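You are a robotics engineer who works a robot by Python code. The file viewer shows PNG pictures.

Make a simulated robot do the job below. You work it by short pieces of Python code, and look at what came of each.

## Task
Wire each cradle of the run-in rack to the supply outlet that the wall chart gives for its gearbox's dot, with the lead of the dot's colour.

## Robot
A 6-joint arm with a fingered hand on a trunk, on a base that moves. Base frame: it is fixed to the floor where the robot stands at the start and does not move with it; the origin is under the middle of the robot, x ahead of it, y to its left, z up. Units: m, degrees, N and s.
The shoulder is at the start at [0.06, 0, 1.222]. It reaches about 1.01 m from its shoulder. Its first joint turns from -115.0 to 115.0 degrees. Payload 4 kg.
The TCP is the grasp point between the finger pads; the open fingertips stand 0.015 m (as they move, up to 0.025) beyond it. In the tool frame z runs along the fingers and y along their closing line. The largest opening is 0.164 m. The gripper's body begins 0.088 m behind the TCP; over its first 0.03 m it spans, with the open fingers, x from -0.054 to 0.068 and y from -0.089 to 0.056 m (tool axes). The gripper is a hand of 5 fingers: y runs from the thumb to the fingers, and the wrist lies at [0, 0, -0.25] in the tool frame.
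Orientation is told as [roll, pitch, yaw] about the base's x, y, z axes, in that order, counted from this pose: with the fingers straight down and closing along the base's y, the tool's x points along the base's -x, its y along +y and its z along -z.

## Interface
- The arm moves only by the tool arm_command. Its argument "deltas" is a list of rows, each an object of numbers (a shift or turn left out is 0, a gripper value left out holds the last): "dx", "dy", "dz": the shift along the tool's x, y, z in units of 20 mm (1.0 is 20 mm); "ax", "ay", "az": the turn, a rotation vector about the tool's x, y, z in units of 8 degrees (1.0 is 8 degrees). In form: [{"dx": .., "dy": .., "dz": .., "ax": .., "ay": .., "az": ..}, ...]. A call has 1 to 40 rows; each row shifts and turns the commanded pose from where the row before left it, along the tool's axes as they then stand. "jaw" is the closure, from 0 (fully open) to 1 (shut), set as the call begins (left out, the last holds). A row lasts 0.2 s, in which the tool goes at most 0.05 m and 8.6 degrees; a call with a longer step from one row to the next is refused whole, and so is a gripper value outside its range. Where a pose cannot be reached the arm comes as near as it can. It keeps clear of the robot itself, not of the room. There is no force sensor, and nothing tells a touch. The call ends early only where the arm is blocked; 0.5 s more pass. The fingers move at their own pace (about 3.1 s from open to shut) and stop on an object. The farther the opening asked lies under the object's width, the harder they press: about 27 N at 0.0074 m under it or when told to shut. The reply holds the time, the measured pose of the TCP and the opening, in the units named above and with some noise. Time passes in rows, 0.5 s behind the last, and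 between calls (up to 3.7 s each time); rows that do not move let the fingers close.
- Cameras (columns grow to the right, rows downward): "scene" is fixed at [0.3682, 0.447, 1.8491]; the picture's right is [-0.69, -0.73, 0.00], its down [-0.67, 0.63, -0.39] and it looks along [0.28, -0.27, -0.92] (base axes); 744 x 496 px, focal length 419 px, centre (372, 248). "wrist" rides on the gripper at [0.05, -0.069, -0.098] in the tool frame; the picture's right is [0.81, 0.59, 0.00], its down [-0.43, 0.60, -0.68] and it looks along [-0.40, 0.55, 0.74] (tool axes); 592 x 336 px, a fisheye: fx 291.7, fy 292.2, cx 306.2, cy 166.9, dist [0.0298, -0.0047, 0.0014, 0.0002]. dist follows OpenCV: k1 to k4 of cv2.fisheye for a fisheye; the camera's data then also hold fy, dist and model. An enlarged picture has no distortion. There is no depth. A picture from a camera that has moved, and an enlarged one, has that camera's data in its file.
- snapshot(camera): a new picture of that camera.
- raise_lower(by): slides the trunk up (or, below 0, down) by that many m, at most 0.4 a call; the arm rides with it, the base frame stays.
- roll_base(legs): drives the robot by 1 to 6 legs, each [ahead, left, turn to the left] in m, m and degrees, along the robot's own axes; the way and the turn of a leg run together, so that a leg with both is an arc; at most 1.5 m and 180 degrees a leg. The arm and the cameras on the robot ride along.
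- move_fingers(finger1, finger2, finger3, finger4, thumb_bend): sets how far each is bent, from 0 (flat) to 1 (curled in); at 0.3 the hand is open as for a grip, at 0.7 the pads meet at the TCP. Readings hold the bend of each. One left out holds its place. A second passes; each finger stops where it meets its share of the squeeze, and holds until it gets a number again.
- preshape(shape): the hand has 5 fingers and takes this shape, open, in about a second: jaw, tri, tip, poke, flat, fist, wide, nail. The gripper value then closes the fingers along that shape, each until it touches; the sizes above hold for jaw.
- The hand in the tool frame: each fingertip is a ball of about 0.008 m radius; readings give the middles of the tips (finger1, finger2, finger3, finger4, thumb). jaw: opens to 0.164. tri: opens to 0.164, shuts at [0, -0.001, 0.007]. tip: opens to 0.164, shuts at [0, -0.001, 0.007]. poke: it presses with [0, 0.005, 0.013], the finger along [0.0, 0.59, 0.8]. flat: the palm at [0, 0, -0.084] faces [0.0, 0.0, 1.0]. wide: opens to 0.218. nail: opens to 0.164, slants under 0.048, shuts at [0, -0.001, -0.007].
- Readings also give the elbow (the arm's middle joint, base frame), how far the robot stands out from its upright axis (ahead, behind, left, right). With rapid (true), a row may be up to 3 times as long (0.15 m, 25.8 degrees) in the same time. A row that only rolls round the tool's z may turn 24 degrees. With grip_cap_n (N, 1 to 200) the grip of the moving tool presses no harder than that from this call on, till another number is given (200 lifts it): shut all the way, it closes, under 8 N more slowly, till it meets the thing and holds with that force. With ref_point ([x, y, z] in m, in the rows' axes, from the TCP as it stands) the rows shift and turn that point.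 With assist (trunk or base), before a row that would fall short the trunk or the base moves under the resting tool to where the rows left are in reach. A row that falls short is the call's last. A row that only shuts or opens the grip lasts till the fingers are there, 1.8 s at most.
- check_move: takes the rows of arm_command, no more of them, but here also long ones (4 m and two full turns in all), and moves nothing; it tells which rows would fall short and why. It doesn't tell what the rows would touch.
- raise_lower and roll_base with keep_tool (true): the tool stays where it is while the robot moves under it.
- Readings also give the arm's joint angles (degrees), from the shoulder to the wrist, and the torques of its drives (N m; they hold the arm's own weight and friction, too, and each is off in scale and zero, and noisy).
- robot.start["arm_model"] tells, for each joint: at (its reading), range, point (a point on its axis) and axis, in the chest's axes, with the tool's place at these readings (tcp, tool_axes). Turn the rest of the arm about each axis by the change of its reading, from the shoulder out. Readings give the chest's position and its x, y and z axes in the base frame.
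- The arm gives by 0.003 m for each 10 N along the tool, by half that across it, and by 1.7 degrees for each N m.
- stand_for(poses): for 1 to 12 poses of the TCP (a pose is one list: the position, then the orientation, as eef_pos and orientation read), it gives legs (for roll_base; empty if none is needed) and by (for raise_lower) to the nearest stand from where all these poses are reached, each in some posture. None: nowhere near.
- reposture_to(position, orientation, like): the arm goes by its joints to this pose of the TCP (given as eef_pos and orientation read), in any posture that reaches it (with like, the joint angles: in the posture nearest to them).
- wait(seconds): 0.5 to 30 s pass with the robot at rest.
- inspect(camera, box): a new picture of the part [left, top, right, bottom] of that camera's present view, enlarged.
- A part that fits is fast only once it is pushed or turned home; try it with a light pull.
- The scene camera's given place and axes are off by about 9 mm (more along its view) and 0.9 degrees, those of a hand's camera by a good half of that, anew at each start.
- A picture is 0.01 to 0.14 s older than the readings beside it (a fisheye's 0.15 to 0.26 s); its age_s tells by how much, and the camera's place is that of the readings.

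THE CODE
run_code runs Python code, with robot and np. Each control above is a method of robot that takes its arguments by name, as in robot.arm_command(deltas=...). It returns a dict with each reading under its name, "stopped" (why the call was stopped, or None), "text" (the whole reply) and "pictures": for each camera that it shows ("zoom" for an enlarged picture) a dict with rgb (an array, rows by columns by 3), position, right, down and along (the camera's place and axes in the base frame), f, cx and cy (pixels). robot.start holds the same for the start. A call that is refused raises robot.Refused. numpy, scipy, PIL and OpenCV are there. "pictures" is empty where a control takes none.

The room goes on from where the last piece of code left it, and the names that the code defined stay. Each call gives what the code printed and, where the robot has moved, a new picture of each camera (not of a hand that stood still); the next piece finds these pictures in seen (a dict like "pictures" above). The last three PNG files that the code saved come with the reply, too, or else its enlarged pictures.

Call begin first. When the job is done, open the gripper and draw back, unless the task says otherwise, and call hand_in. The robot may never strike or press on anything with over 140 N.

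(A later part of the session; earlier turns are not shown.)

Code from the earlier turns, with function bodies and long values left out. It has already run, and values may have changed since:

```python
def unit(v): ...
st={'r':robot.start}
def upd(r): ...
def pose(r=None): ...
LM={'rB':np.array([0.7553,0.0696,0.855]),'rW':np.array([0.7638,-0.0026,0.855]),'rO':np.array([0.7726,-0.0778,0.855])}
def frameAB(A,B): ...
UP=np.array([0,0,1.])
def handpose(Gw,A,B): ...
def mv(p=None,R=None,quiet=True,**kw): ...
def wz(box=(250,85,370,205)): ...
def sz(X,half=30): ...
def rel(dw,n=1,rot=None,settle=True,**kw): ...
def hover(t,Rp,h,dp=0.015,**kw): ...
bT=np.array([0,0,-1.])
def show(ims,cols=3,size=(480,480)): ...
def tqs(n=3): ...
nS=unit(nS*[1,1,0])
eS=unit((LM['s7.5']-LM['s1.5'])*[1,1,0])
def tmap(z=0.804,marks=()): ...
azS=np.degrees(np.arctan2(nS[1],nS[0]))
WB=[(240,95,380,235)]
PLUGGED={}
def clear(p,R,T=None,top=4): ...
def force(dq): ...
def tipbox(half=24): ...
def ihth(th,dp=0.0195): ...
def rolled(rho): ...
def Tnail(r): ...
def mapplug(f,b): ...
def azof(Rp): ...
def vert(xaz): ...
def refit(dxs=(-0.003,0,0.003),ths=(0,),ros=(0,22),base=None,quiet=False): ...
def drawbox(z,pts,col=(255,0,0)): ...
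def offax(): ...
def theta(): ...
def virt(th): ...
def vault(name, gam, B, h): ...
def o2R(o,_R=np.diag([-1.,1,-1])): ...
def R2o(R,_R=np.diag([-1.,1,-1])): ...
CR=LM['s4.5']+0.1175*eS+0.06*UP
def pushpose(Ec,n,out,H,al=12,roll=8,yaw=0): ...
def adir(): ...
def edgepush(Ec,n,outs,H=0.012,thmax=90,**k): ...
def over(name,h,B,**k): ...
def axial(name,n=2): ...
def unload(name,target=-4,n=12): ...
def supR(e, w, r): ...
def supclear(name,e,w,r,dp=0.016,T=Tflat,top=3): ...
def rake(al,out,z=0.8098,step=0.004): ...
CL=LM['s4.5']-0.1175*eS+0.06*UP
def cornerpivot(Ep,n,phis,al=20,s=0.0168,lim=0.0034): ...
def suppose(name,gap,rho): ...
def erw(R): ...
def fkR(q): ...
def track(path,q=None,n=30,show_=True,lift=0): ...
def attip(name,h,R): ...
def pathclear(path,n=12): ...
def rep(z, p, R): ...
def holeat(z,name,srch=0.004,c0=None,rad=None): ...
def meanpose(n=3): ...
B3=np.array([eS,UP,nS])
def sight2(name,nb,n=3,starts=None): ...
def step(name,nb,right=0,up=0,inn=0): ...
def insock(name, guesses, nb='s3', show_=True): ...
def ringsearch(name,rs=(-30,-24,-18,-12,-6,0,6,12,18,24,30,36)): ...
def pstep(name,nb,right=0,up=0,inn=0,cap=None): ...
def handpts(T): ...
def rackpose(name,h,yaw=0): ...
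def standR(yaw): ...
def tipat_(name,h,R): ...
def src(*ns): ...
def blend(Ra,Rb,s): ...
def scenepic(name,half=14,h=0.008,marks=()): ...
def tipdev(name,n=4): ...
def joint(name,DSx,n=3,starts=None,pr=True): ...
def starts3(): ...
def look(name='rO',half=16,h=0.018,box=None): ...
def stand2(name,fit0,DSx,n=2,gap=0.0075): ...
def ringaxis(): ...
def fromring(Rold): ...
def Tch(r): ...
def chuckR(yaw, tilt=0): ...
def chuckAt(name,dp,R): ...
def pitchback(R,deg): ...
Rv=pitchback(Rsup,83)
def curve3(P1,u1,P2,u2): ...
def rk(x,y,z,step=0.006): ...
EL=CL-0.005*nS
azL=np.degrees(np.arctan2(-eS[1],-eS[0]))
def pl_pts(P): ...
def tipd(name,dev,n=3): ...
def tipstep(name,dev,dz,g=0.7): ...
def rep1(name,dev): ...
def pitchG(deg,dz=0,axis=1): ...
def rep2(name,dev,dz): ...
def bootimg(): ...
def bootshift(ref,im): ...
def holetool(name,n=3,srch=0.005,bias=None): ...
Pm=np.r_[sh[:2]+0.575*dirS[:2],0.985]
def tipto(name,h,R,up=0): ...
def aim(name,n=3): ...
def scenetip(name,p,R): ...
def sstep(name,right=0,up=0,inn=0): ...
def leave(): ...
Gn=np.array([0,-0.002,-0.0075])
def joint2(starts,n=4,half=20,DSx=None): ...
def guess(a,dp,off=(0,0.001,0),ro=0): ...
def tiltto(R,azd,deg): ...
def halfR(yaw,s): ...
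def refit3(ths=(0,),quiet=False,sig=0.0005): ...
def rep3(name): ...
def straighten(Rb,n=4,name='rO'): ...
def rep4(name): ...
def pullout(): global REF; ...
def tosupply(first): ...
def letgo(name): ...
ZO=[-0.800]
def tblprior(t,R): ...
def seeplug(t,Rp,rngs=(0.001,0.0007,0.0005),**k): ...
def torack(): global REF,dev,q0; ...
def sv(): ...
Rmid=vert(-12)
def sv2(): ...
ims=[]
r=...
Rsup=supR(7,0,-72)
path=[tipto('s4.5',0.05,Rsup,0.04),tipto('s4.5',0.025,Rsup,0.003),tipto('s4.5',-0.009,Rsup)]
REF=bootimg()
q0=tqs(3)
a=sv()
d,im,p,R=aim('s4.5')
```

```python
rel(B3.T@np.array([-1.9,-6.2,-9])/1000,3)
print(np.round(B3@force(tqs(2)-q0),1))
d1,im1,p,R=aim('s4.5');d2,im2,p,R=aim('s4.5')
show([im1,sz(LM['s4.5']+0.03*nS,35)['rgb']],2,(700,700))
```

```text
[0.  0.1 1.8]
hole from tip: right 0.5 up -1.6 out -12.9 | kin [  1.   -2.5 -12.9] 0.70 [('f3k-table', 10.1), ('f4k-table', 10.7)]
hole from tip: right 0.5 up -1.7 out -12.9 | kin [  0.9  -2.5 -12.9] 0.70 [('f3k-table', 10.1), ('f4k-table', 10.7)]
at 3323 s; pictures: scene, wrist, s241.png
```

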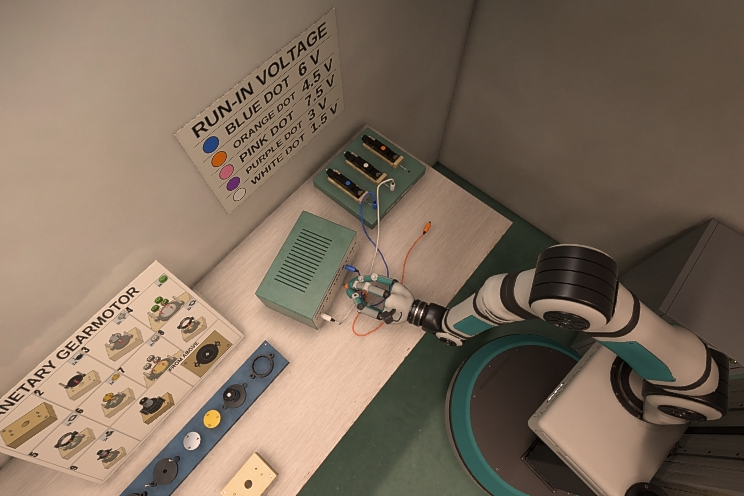

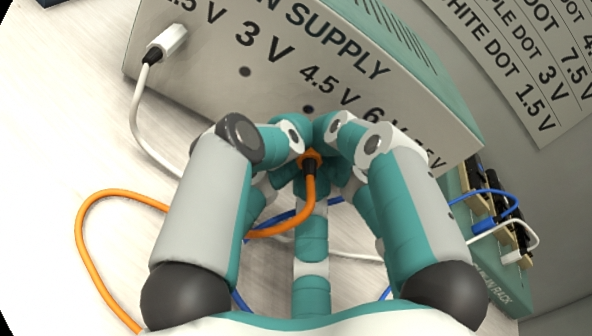

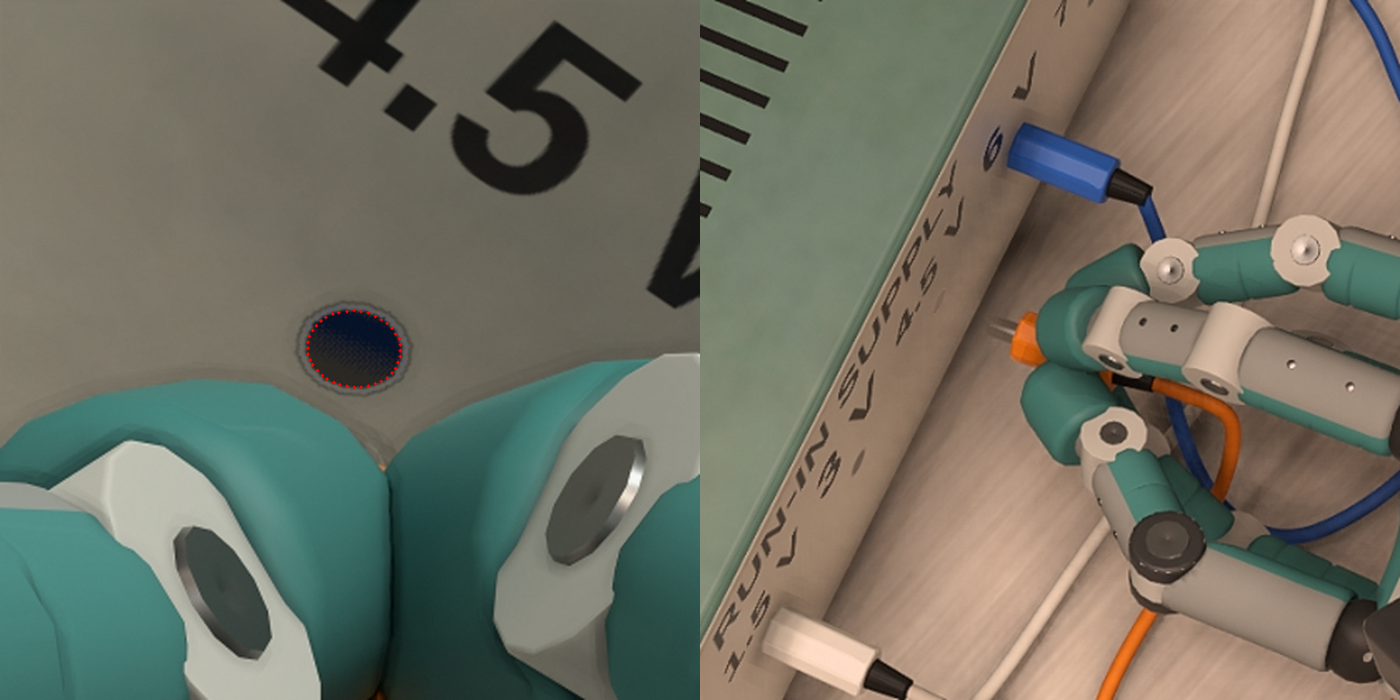

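```python
ims=[]
d,g,f,im=sstep('s4.5',0.5,-1.2,7);ims.append(im)
tg=np.array([-0.45,0.9])
e=np.clip(tg-1000*d[:2],-1,1)*0.8
d,g,f,im=sstep('s4.5',e[0],e[1],3);ims.append(im)
for i in range(3):
    e=np.clip(tg-1000*d[:2],-1,1)*0.6
    d,g,f,im=sstep('s4.5',e[0],e[1],2);ims.append(im)
    if f[2]>6: break
show(ims,5)
```

```text
tip [0.3 2.5 6.3] grip [0.4 5.8] F r/u/o [ 0.1 -0.1  1.7] boot [0.   0.   0.98] [('f3k-table', 10.1)]
tip [-0.1  1.8  3. ] grip [-0.   5.1] F r/u/o [ 0.  -0.1  1.9] boot [0.   0.   0.98] [('f3k-table', 9.4)]
tip [-1.1  0.4  1.5] grip [-1.   3.7] F r/u/o [ 0.2 -0.   2. ] boot [0.   0.   0.98] [('f3k-table', 8.0)]
tip [-0.5  1.7 -0.6] grip [-0.5  4.9] F r/u/o [1.7 1.2 2.4] boot [-0.04  0.    0.98] [('f3k-table', 9.2)]
tip [-0.5  0.7 -0.6] grip [-0.4  3.8] F r/u/o [2.  3.2 4.7] boot [-0.07  0.04  0.98] [('f3k-table', 8.1)]
at 3342 s; pictures: scene, wrist, s242.png
```

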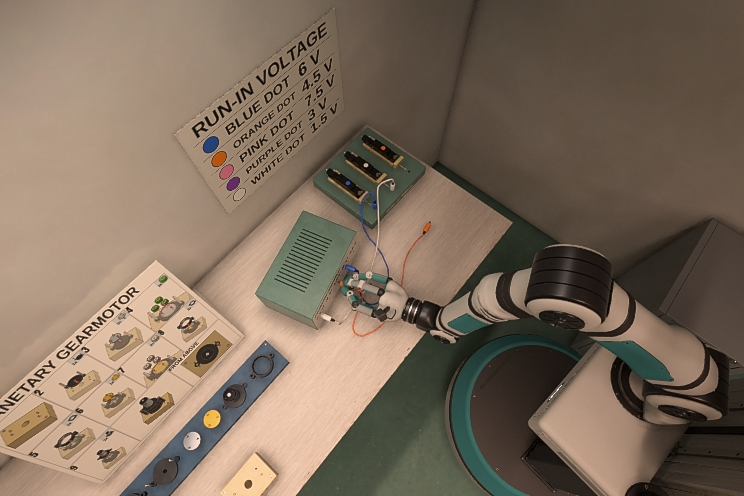

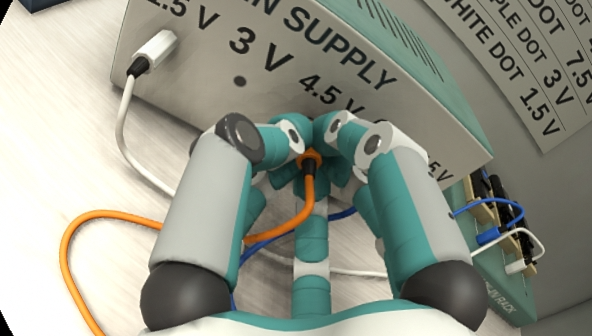

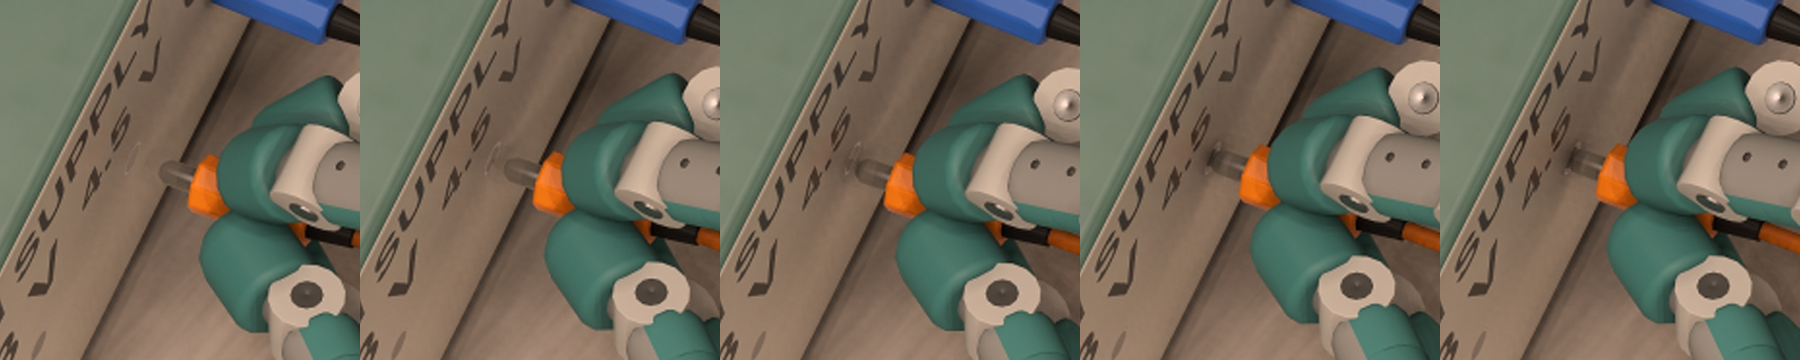

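```python
ims=[]
d,g,f,im=sstep('s4.5',0.5,0.9,1.0);ims.append(im)
for i in range(4):
    e=np.clip(f[:2]*0.2,-0.7,0.7)
    d,g,f,im=sstep('s4.5',e[0],e[1],1.7);ims.append(im)
    if f[2]>13: break
show(ims,5)
```

```text
tip [-0.5  0.8 -2.5] grip [-0.4  4. ] F r/u/o [1.3 1.7 5.1] boot [-0.04  0.04  0.98] [('f3k-table', 8.3)]
tip [ 0.2  1.4 -3.7] grip [0.3 4.6] F r/u/o [0.9 1.9 7.2] boot [-0.04  0.04  0.98] [('f3k-table', 8.9)]
tip [-0.1  1.2 -4.5] grip [-0.1  4.4] F r/u/o [1.4 0.5 8.9] boot [-0.04  0.07  0.98] [('f3k-table', 8.9)]
tip [ 0.3  1.6 -4.9] grip [0.4 4.9] F r/u/o [-0.   0.  11.2] boot [-0.04  0.07  0.98] [('f2-plugs6', 9.4)]
tip [ 0.3  2.  -5.6] grip [0.4 5.2] F r/u/o [ 1.   1.6 14.1] boot [-0.07  0.15  0.98] [('f2-plugs6', 9.4)]
at 3359 s; pictures: scene, wrist, s243.png
```

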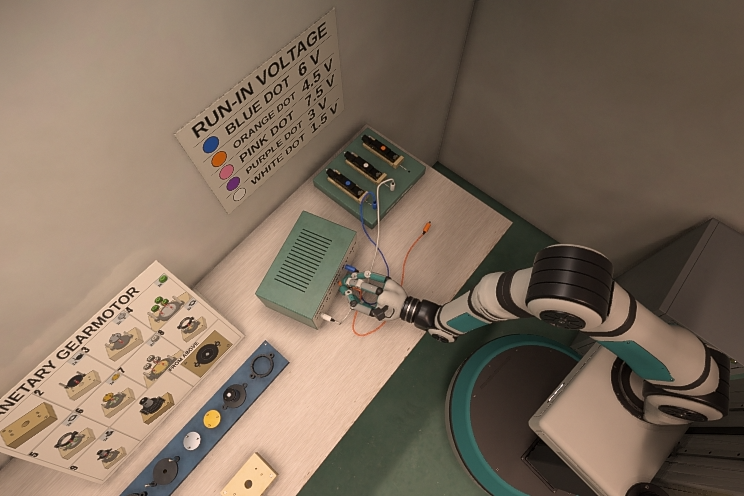

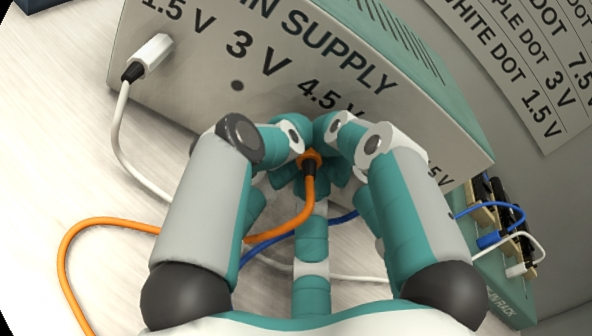

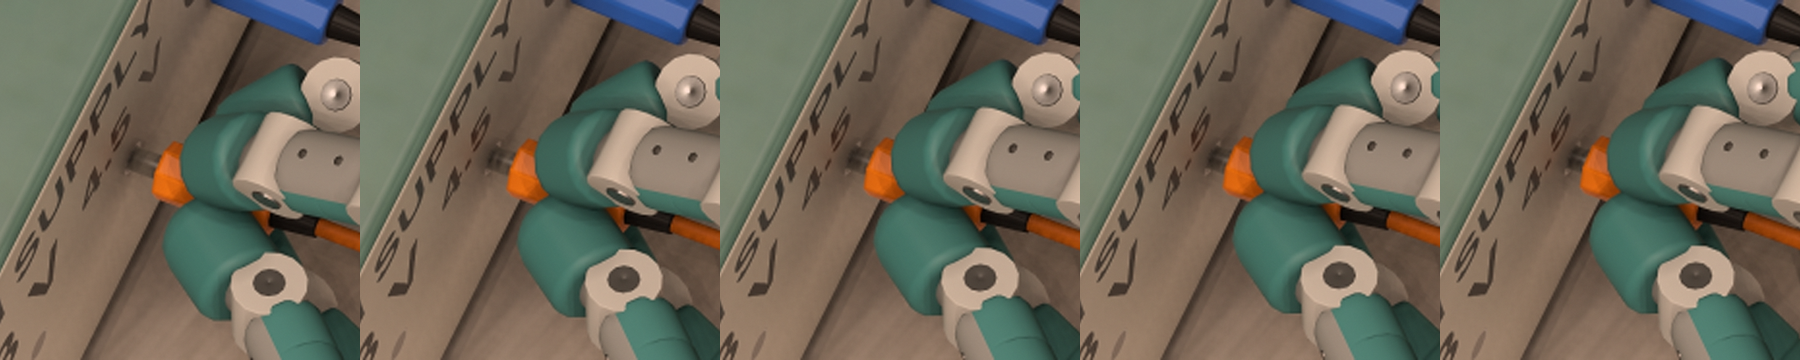

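```python
ims=[]
for i in range(5):
    d,g,f,im=sstep('s4.5',0,-0.2,1.5);ims.append(im)
    if f[2]>19: break
show(ims,5)
```

```text
tip [-0.3  1.5 -4.5] grip [-0.1  4.7] F r/u/o [ 0.2  0.9 15.4] boot [-0.07  0.15  0.98] [('f3k-table', 9.3)]
tip [-0.6  1.2 -5.4] grip [-0.5  4.5] F r/u/o [ 0.7  1.  17.6] boot [-0.07  0.19  0.97] [('f3k-table', 9.1)]
tip [-0.5  1.1 -5.8] grip [-0.4  4.4] F r/u/o [ 0.2  1.2 19.2] boot [-0.07  0.22  0.97] [('f3k-table', 9.0)]
at 3369 s; pictures: scene, wrist, s244.png
```

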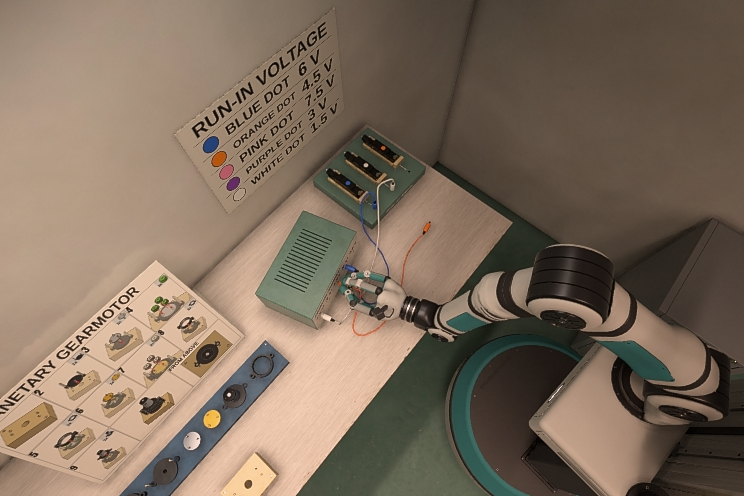

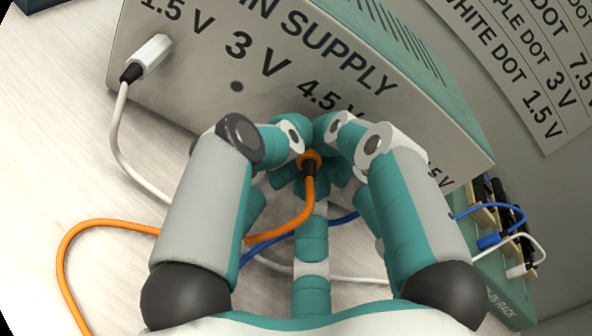

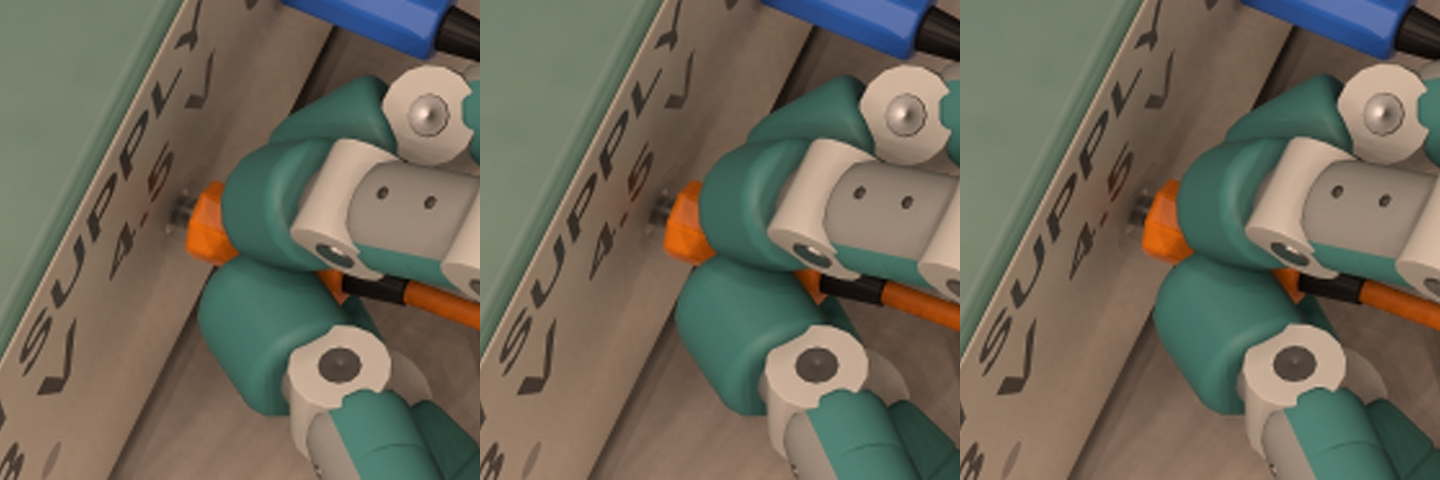

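```python
ims=[]
d,g,f,im=sstep('s4.5',0,0,-3.0)
for i in range(2):
    p,R=meanpose(2);w=eS*1.5;rel(np.cross(np.radians(w),p-(LM['s4.5']-0.002*nS)),2,rot=w)
    d,g,f,im=sstep('s4.5');ims.append(im);p,R=pose();print('e %.1f'%np.degrees(np.arcsin(-R[2,2])),'w %.1f'%np.degrees(np.arcsin(-R[:,2]@eS)))
for i in range(3):
    d,g,f,im=sstep('s4.5',0,0,1.5);ims.append(im)
    if f[2]>19: break
show(ims,5)
```

```text
tip [-0.4  1.  -5.8] grip [-0.3  4.2] F r/u/o [-1.   1.8 14.4] boot [-0.07  0.19  0.97] [('f3k-table', 8.6)]
tip [ 1.2  0.6 -6.2] grip [1.2 3.2] F r/u/o [-0.8  1.2 13.7] boot [-0.07  0.15  0.97] [('f4k-table', 6.5)]
e 5.7 w 0.0
tip [-0.5  1.8 -7.8] grip [-0.6  3.7] F r/u/o [-0.7  2.  11.5] boot [-0.07  0.15  0.97] [('f3k-table', 5.6)]
e 4.1 w -0.2
tip [ 0.1  0.9 -9.4] grip [0.1 2.8] F r/u/o [-1.6  2.  12. ] boot [-0.07  0.15  0.97] [('f3k-table', 4.7)]
tip [  0.2   1.7 -10.8] grip [0.1 3.6] F r/u/o [-1.5  1.7 13.4] boot [-0.11  0.15  0.97] [('f3k-table', 5.5)]
tip [  0.1   1.7 -10.9] grip [0.  3.5] F r/u/o [-1.2  2.1 16.3] boot [-0.15  0.19  0.96] [('f3k-table', 5.4)]
at 3393 s; pictures: scene, wrist, s245.png
```

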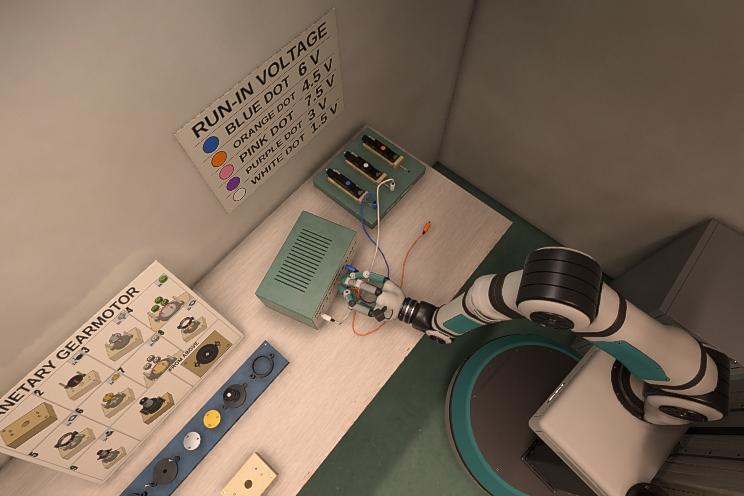

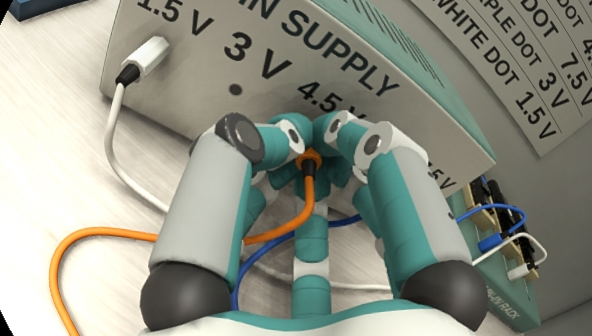

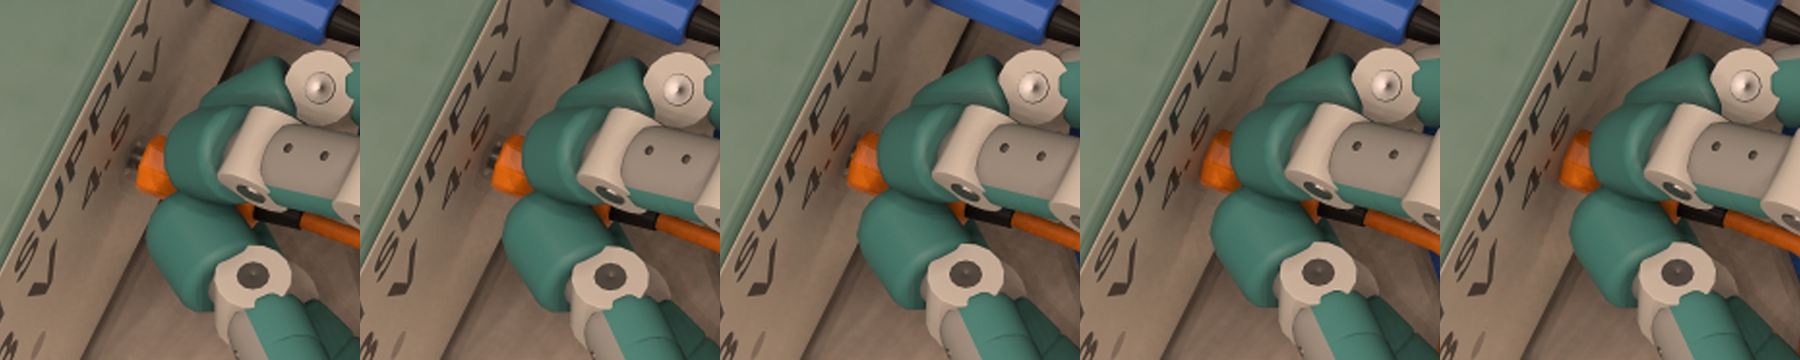

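```python
d,g,f,im=sstep('s4.5',0,0,1.3)
d,g,f,im2=sstep('s4.5',0,0,0.8)
f=unload('s4.5',target=-2.5);d,g,f,im3=sstep('s4.5')
show([im,im2,im3],3)
```

```text
tip [  0.1   1.6 -10.9] grip [-0.   3.5] F r/u/o [-1.3  2.  16.2] boot [-0.15  0.19  0.96] [('f3k-table', 5.4)]
tip [ -0.1   1.5 -11.1] grip [-0.2  3.4] F r/u/o [-0.2  2.3 18. ] boot [-0.19  0.22  0.96] [('f3k-table', 5.3)]
   pos 22.2 F n 18.2 e1 -0.3 e2 2.3 0.0078
   pos 22.5 F n 9.9 e1 -1.7 e2 -0.0 0.0077
   pos 22.7 F n 2.6 e1 -1.5 e2 -1.9 0.0076
   pos 22.8 F n -1.2 e1 -2.2 e2 -2.8 0.0076
   pos 22.9 F n -2.2 e1 -0.9 e2 -1.6 0.0076
tip [  1.5   1.4 -10.6] grip [1.3 3.3] F r/u/o [-0.8 -1.6 -2.3] boot [-0.19  0.    0.96] [('f3k-table', 5.1)]
at 3410 s; pictures: scene, wrist, s246.png
```

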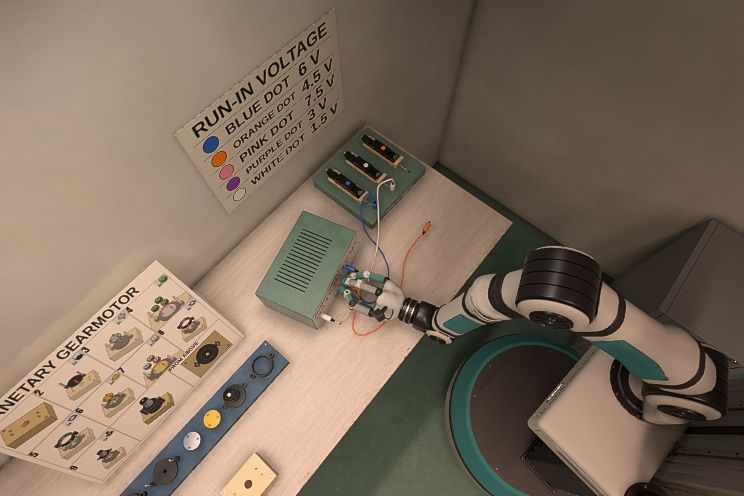

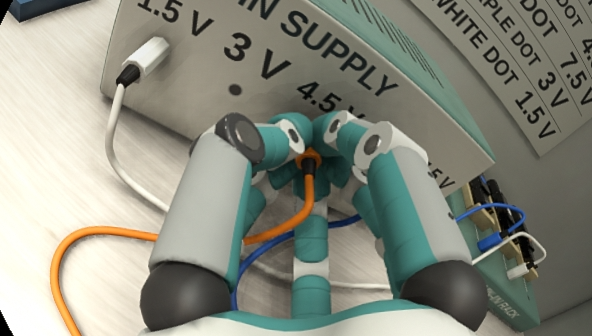

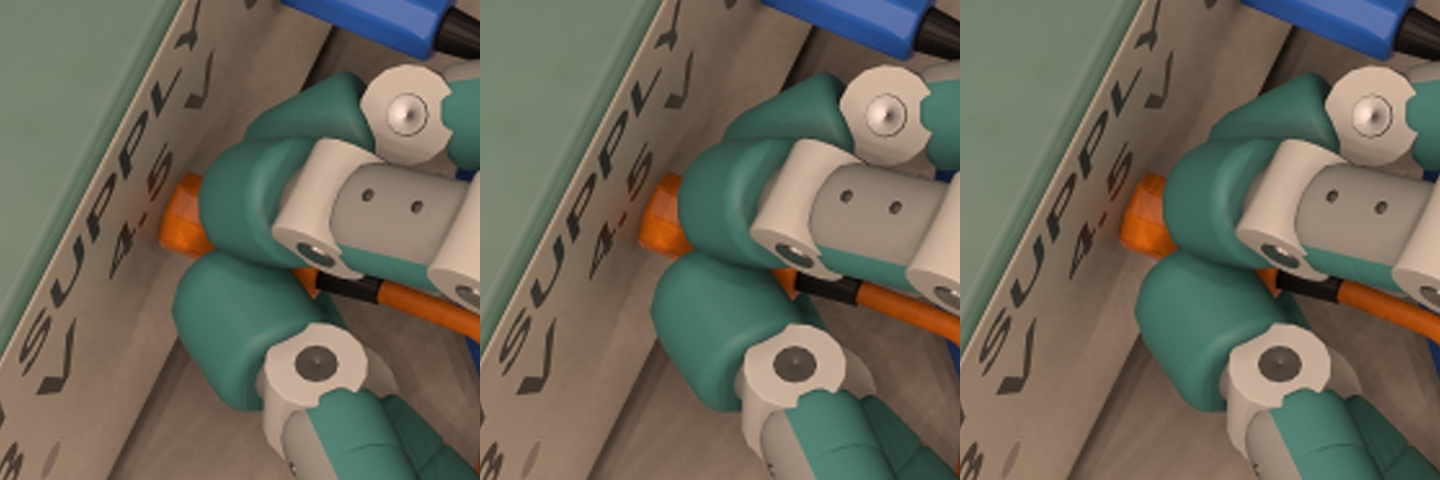

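```python
rel(-0.0015*nS);upd(robot.arm_command(deltas=[{}]*5,jaw=0.90,grip_cap_n=200));d,g,f,im=sstep('s4.5');ims=[im]
rel(0.001*UP,2,rot=-eS*4);d,g,f,im=sstep('s4.5')
upd(robot.arm_command(deltas=[{}]*4,jaw=0.86));d,g,f,im=sstep('s4.5');ims.append(im)
rel(0.006*nS+0.002*UP,2);print(np.round(B3@force(tqs(2)-q0),1));upd(robot.arm_command(deltas=[{}]*4,jaw=0.81));print(clear(*pose(),top=3))
ims.append(wz((210,70,410,270))['rgb'])
rel(0.012*nS+0.005*UP,3);print(np.round(B3@force(tqs(2)-q0),1),clear(*pose(),top=3));ims.append(wz((210,70,410,270))['rgb'])
show(ims,4)
```

```text
tip [ 1.9  1.2 -8.9] grip [1.8 3.1] F r/u/o [-0.1  0.4  3. ] boot [ 1.67 -0.11  0.58] [('f4k-table', 3.6)]
tip [ 0.9  0.3 -9.2] grip [0.8 3.9] F r/u/o [-0.   0.1  2.9] boot [1.78 0.26 0.58] [('f2-plugs6', 5.4)]
tip [ 1.1  0.4 -9.2] grip [0.8 4. ] F r/u/o [0.  0.8 3.3] boot [-1.23 -0.22  0.54] [('f2-plugs6', 4.5)]
[0.  0.  2.2]
[('f2-plugs6', 6.6), ('f3k-table', 7.4), ('f4k-table', 7.7)]
[-0.1  0.1  1.5] [('f3k-table', 11.9), ('f4k-table', 12.1), ('f2-plugs6', 12.6)]
at 3429 s; pictures: scene, wrist, s247.png
```

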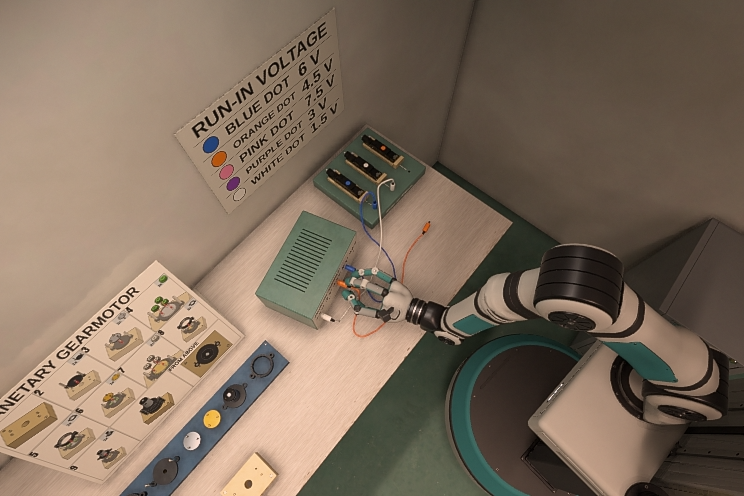

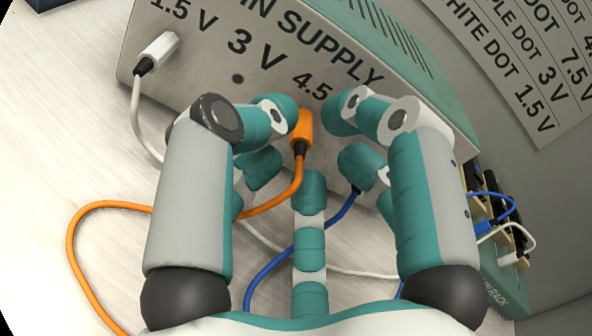

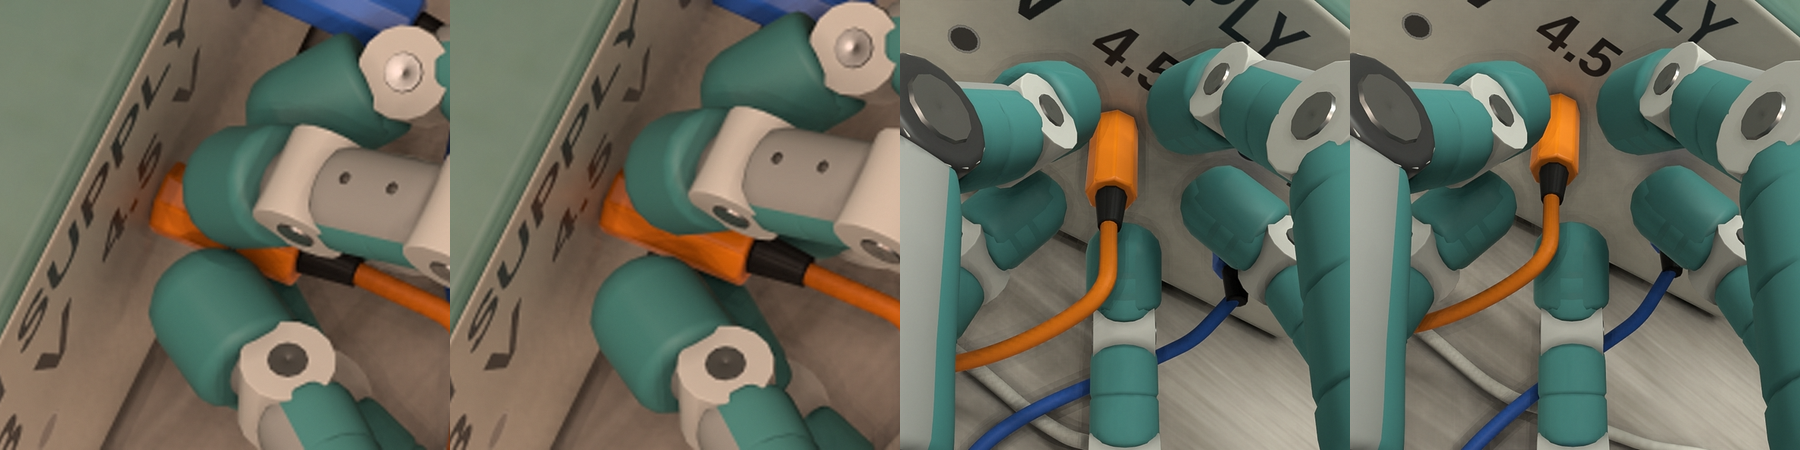

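```python
upd(robot.arm_command(deltas=[{}]*4,jaw=0.76));print(clear(*pose(),top=2))
rel(0.015*nS+0.010*UP,4);print(np.round(B3@force(tqs(2)-q0),1));ims=[wz((150,40,450,336))['rgb']]
rel(0.010*nS+0.020*UP,4);print(np.round(B3@force(tqs(2)-q0),1));ims+=[wz((150,40,450,336))['rgb'],sz(LM['s4.5']+0.04*nS,40)['rgb']]
show(ims,3,(600,600));print(PLUGGED)
```

```text
[('f3k-table', 10.7), ('f4k-table', 10.9)]
[ 0.  -0.   1.1]
[0.  0.2 1.3]
{'rB': (array([0.7704, 0.0753, 0.838 ]), array([0., 0., 1.])), 'rW': (array([0.7794, 0.0004, 0.8378]), array([0., 0., 1.])), 's1.5': (array([0.6395, 0.3731, 0.8525]), array([-0.9213, -0.3889,  0.    ])), 's6': (array([0.692 , 0.2486, 0.8524]), array([-0.9213, -0.3889,  0.    ]))}
at 3436 s; pictures: scene, wrist, s248.png
```

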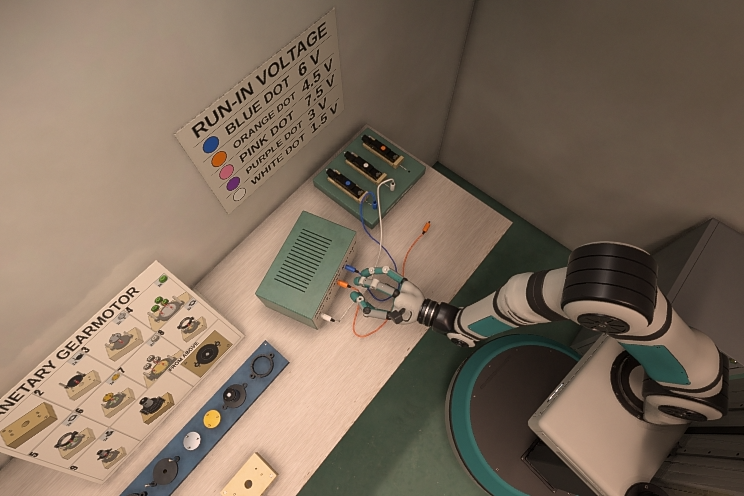

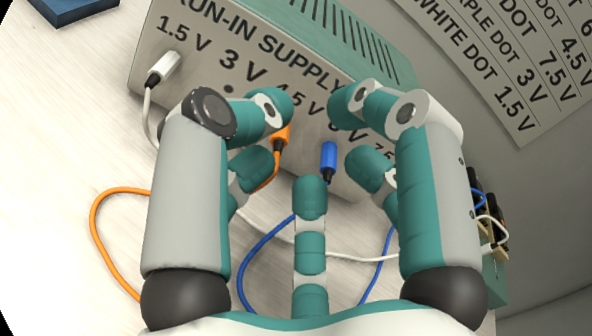

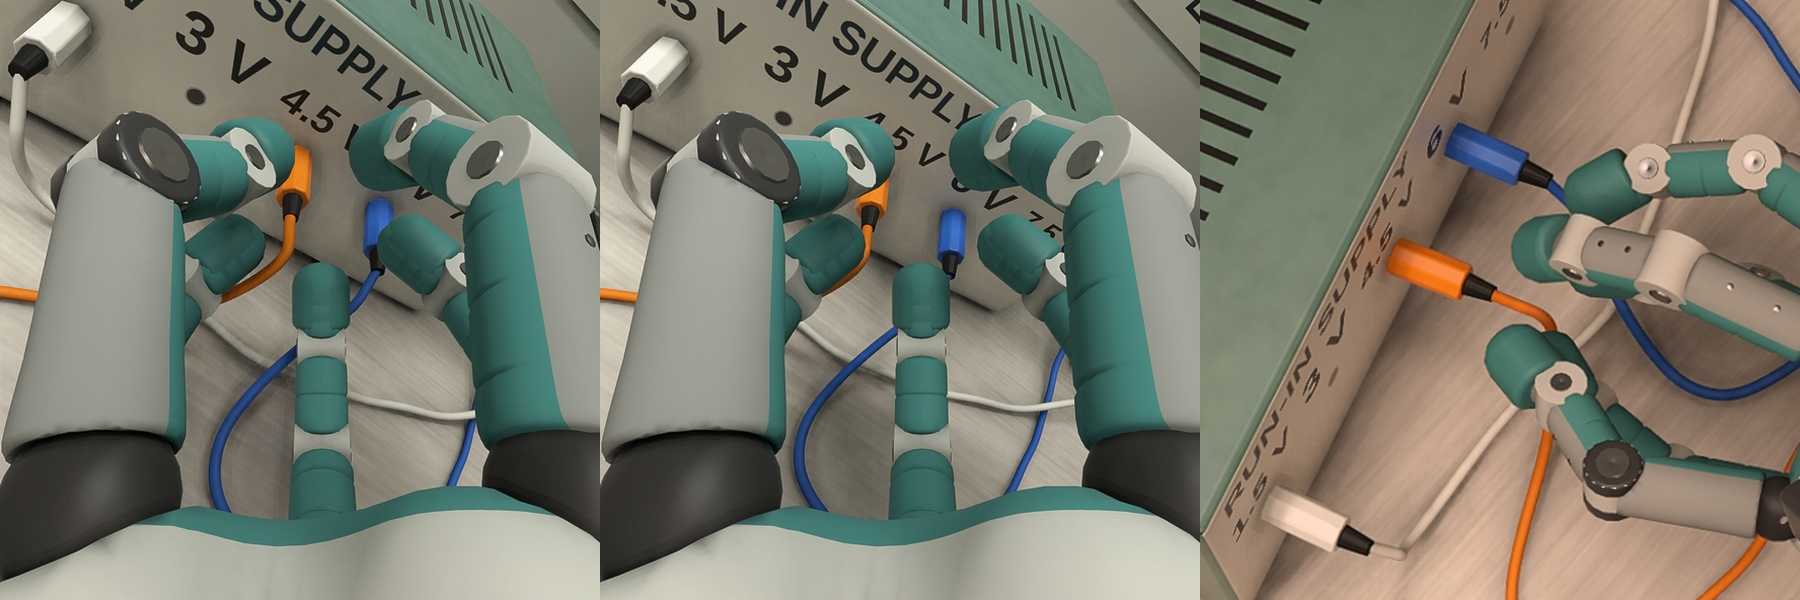

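```python
PLUGGED['s4.5']=(LM['s4.5'].copy(),nS.copy())
leave()
print(st['r']['joint angles'],pose()[0])
mv(np.array([0.58,0.15,0.99]),vert(60),step=0.015,ang=5)
upd(robot.preshape(shape='nail'));upd(robot.arm_command(deltas=[{}]*8,jaw=0.7,grip_cap_n=200))
mv(np.array([0.56,-0.05,0.99]),vert(90),step=0.015,ang=5);upd(robot.wait(seconds=0.5));print(st['r']['joint angles'])
tmap()
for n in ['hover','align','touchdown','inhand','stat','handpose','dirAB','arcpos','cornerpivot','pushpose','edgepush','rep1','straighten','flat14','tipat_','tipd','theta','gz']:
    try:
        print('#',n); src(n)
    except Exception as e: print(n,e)
print('EL',EL,'azL',azL,'CR',CR,'CL',CL,'eS',eS,'nS',nS,'azS',azS,'Gn',Gn,'bT',bT)
```

```text
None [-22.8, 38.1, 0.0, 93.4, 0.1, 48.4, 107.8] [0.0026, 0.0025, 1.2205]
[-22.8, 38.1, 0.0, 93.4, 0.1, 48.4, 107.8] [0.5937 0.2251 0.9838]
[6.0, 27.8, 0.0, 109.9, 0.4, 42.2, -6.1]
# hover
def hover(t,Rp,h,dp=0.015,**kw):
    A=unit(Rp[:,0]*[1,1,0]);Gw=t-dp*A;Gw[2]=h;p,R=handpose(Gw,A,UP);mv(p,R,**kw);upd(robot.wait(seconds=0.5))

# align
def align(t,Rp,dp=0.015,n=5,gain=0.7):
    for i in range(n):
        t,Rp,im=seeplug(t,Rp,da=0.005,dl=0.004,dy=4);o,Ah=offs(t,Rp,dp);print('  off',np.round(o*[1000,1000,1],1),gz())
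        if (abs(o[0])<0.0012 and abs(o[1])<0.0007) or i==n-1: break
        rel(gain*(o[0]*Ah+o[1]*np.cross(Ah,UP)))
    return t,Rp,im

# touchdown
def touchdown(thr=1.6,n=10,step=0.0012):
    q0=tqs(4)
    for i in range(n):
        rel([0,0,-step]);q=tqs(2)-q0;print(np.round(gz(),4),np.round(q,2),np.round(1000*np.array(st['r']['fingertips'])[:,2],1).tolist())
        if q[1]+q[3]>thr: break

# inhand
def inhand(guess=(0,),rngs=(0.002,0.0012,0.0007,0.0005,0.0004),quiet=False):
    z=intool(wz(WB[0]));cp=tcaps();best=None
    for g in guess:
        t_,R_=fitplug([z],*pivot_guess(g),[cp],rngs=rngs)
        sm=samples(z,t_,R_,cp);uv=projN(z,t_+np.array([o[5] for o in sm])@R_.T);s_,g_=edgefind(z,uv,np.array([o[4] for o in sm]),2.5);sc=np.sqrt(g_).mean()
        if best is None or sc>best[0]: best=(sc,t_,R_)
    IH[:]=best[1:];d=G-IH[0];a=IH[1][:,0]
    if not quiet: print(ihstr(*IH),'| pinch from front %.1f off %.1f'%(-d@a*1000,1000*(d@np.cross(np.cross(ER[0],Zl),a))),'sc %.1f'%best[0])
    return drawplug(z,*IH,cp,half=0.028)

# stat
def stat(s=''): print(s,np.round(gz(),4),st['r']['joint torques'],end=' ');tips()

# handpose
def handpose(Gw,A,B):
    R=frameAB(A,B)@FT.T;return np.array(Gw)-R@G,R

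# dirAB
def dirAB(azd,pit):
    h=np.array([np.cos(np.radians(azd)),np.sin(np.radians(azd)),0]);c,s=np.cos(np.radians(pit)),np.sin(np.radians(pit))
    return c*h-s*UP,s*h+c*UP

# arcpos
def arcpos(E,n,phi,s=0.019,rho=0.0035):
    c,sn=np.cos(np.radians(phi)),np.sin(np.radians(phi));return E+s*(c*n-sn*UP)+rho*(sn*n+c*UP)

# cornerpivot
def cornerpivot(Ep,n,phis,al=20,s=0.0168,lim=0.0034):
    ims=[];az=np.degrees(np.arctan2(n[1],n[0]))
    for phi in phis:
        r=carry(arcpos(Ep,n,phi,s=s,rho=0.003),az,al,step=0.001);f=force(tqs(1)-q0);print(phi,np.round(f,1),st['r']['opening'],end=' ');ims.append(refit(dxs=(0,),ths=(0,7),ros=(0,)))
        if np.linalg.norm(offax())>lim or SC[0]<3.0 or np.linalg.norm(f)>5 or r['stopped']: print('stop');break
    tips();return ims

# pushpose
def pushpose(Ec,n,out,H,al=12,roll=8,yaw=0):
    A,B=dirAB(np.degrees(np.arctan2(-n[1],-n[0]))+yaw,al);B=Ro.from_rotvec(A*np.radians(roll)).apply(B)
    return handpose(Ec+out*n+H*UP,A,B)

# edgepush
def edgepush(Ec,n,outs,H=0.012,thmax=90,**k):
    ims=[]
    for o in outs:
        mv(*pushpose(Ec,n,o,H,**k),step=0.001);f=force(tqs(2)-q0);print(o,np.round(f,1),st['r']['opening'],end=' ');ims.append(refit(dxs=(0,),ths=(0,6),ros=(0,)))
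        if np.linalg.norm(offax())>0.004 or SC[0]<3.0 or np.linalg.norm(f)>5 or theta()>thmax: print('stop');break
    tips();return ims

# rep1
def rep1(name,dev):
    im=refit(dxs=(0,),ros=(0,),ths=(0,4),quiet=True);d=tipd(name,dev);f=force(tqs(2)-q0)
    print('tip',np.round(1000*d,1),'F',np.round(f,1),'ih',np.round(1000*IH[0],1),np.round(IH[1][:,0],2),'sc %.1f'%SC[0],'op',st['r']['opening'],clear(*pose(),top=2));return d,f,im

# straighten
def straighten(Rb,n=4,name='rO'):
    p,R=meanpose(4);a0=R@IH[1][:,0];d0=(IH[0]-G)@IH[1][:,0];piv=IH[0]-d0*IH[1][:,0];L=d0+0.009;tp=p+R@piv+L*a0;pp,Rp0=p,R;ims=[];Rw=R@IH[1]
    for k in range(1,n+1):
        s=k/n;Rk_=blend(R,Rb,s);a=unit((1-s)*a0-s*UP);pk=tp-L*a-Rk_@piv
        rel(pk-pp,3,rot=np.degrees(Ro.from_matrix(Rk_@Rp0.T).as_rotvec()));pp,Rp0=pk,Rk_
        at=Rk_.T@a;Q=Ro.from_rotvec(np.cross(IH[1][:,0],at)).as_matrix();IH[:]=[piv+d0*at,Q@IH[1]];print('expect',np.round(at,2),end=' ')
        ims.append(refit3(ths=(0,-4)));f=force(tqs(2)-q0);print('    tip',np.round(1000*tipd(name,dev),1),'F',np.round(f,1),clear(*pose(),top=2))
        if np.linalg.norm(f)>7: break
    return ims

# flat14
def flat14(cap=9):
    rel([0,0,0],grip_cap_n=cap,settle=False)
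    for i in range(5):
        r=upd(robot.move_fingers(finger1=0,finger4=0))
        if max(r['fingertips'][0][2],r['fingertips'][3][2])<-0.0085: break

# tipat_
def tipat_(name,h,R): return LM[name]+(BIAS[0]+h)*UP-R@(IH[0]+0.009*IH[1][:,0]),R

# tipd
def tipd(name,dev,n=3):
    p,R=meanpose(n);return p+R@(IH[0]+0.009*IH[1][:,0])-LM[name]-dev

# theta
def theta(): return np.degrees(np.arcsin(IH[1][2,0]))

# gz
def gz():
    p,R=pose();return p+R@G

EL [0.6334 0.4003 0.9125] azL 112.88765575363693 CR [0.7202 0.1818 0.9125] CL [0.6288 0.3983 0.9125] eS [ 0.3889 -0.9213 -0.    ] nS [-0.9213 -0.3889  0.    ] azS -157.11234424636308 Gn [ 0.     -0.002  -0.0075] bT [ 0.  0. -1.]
at 3461 s; pictures: scene, wrist, s249.png
```

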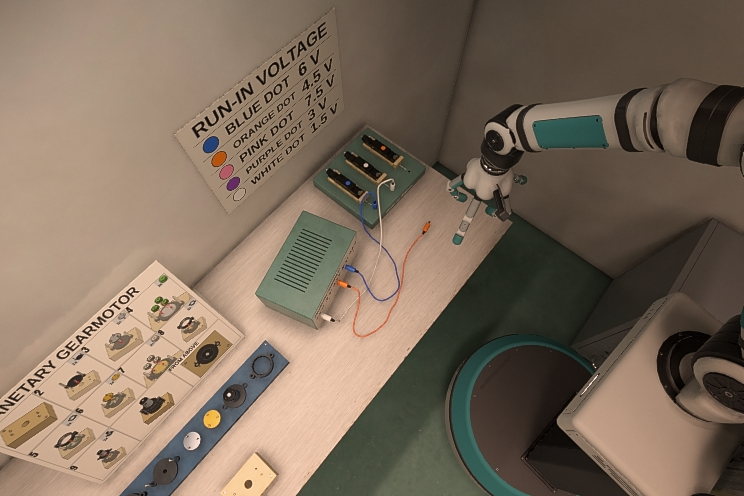

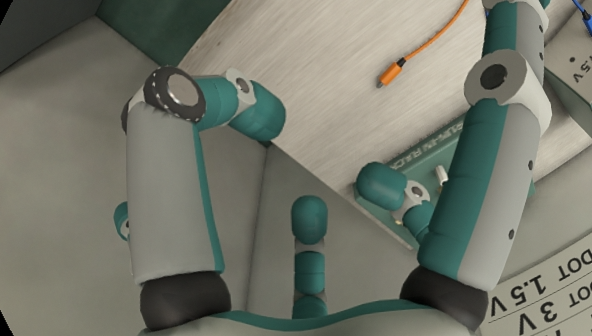

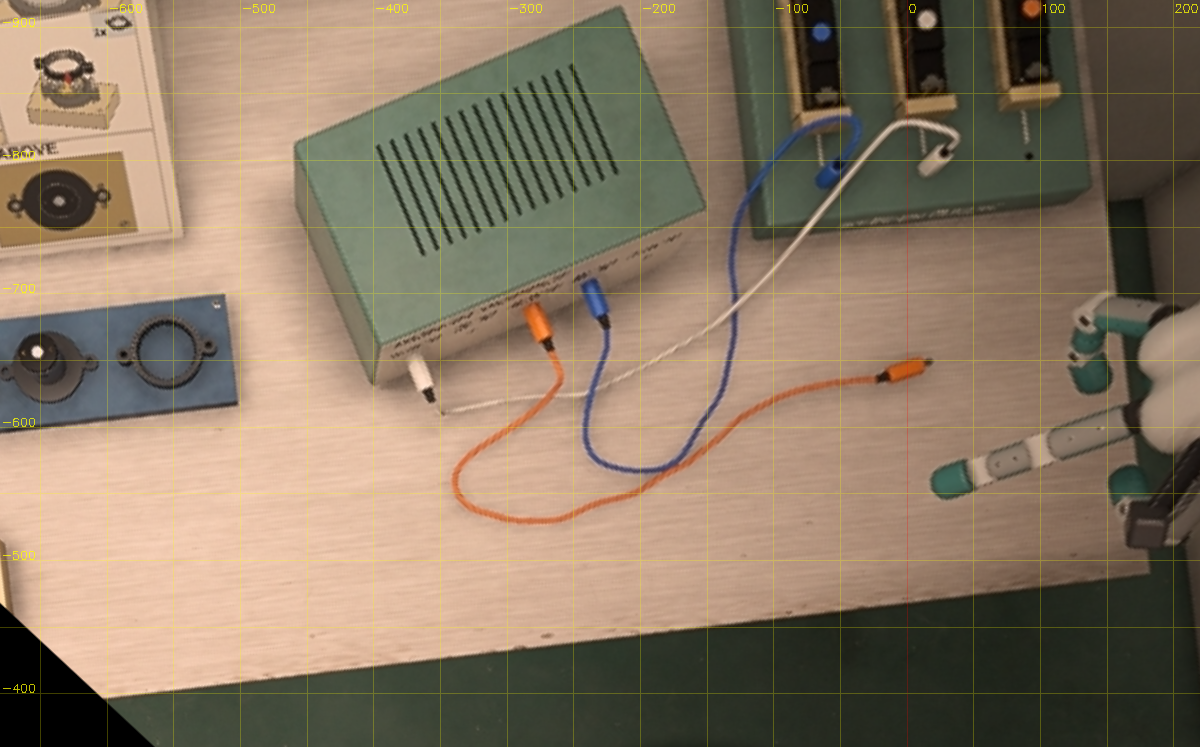

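```python
t,Rp=mapplug((924,364),(880,378));ZO[0]=0;WB[0]=(245,105,385,245)
print(t,np.degrees(np.arctan2(Rp[1,0],Rp[0,0])))
aT=unit([-1,-0.06,0]);FT=frameAB(aT,bT);G=np.array([0,-0.0012,-0.007])
A=unit(Rp[:,0]*[1,1,0]);Gw=t-0.0165*A;Gw[2]=0.806;print(clear(*handpose(Gw,A,UP),top=6))
hover(t,Rp,0.87,dp=0.0165);hover(t,Rp,0.835,dp=0.0165);t,Rp,im=seeplug(t,Rp,da=0.008,dl=0.008,dy=8)
print(t,np.degrees(np.arctan2(Rp[1,0],Rp[0,0])),st['r']['joint angles'])
show([im,sz(np.array([0.575,0.18,0.805]),25)['rgb']],2,(700,700))
```

```text
[ 0.647  -0.013   0.8052] -72.34987578006997
[('f3-table', -5.8), ('f2-table', -5.4), ('th-table', -5.3), ('f4-table', -3.5), ('f1-table', -1.5), ('f2k-table', 26.5)]
[ 0.6445 -0.0094  0.8068] -72.24035115796407 [-0.1, 55.9, 0.0, 88.5, 0.5, 35.2, -21.7]
at 3465 s; pictures: scene, wrist, s250.png
```

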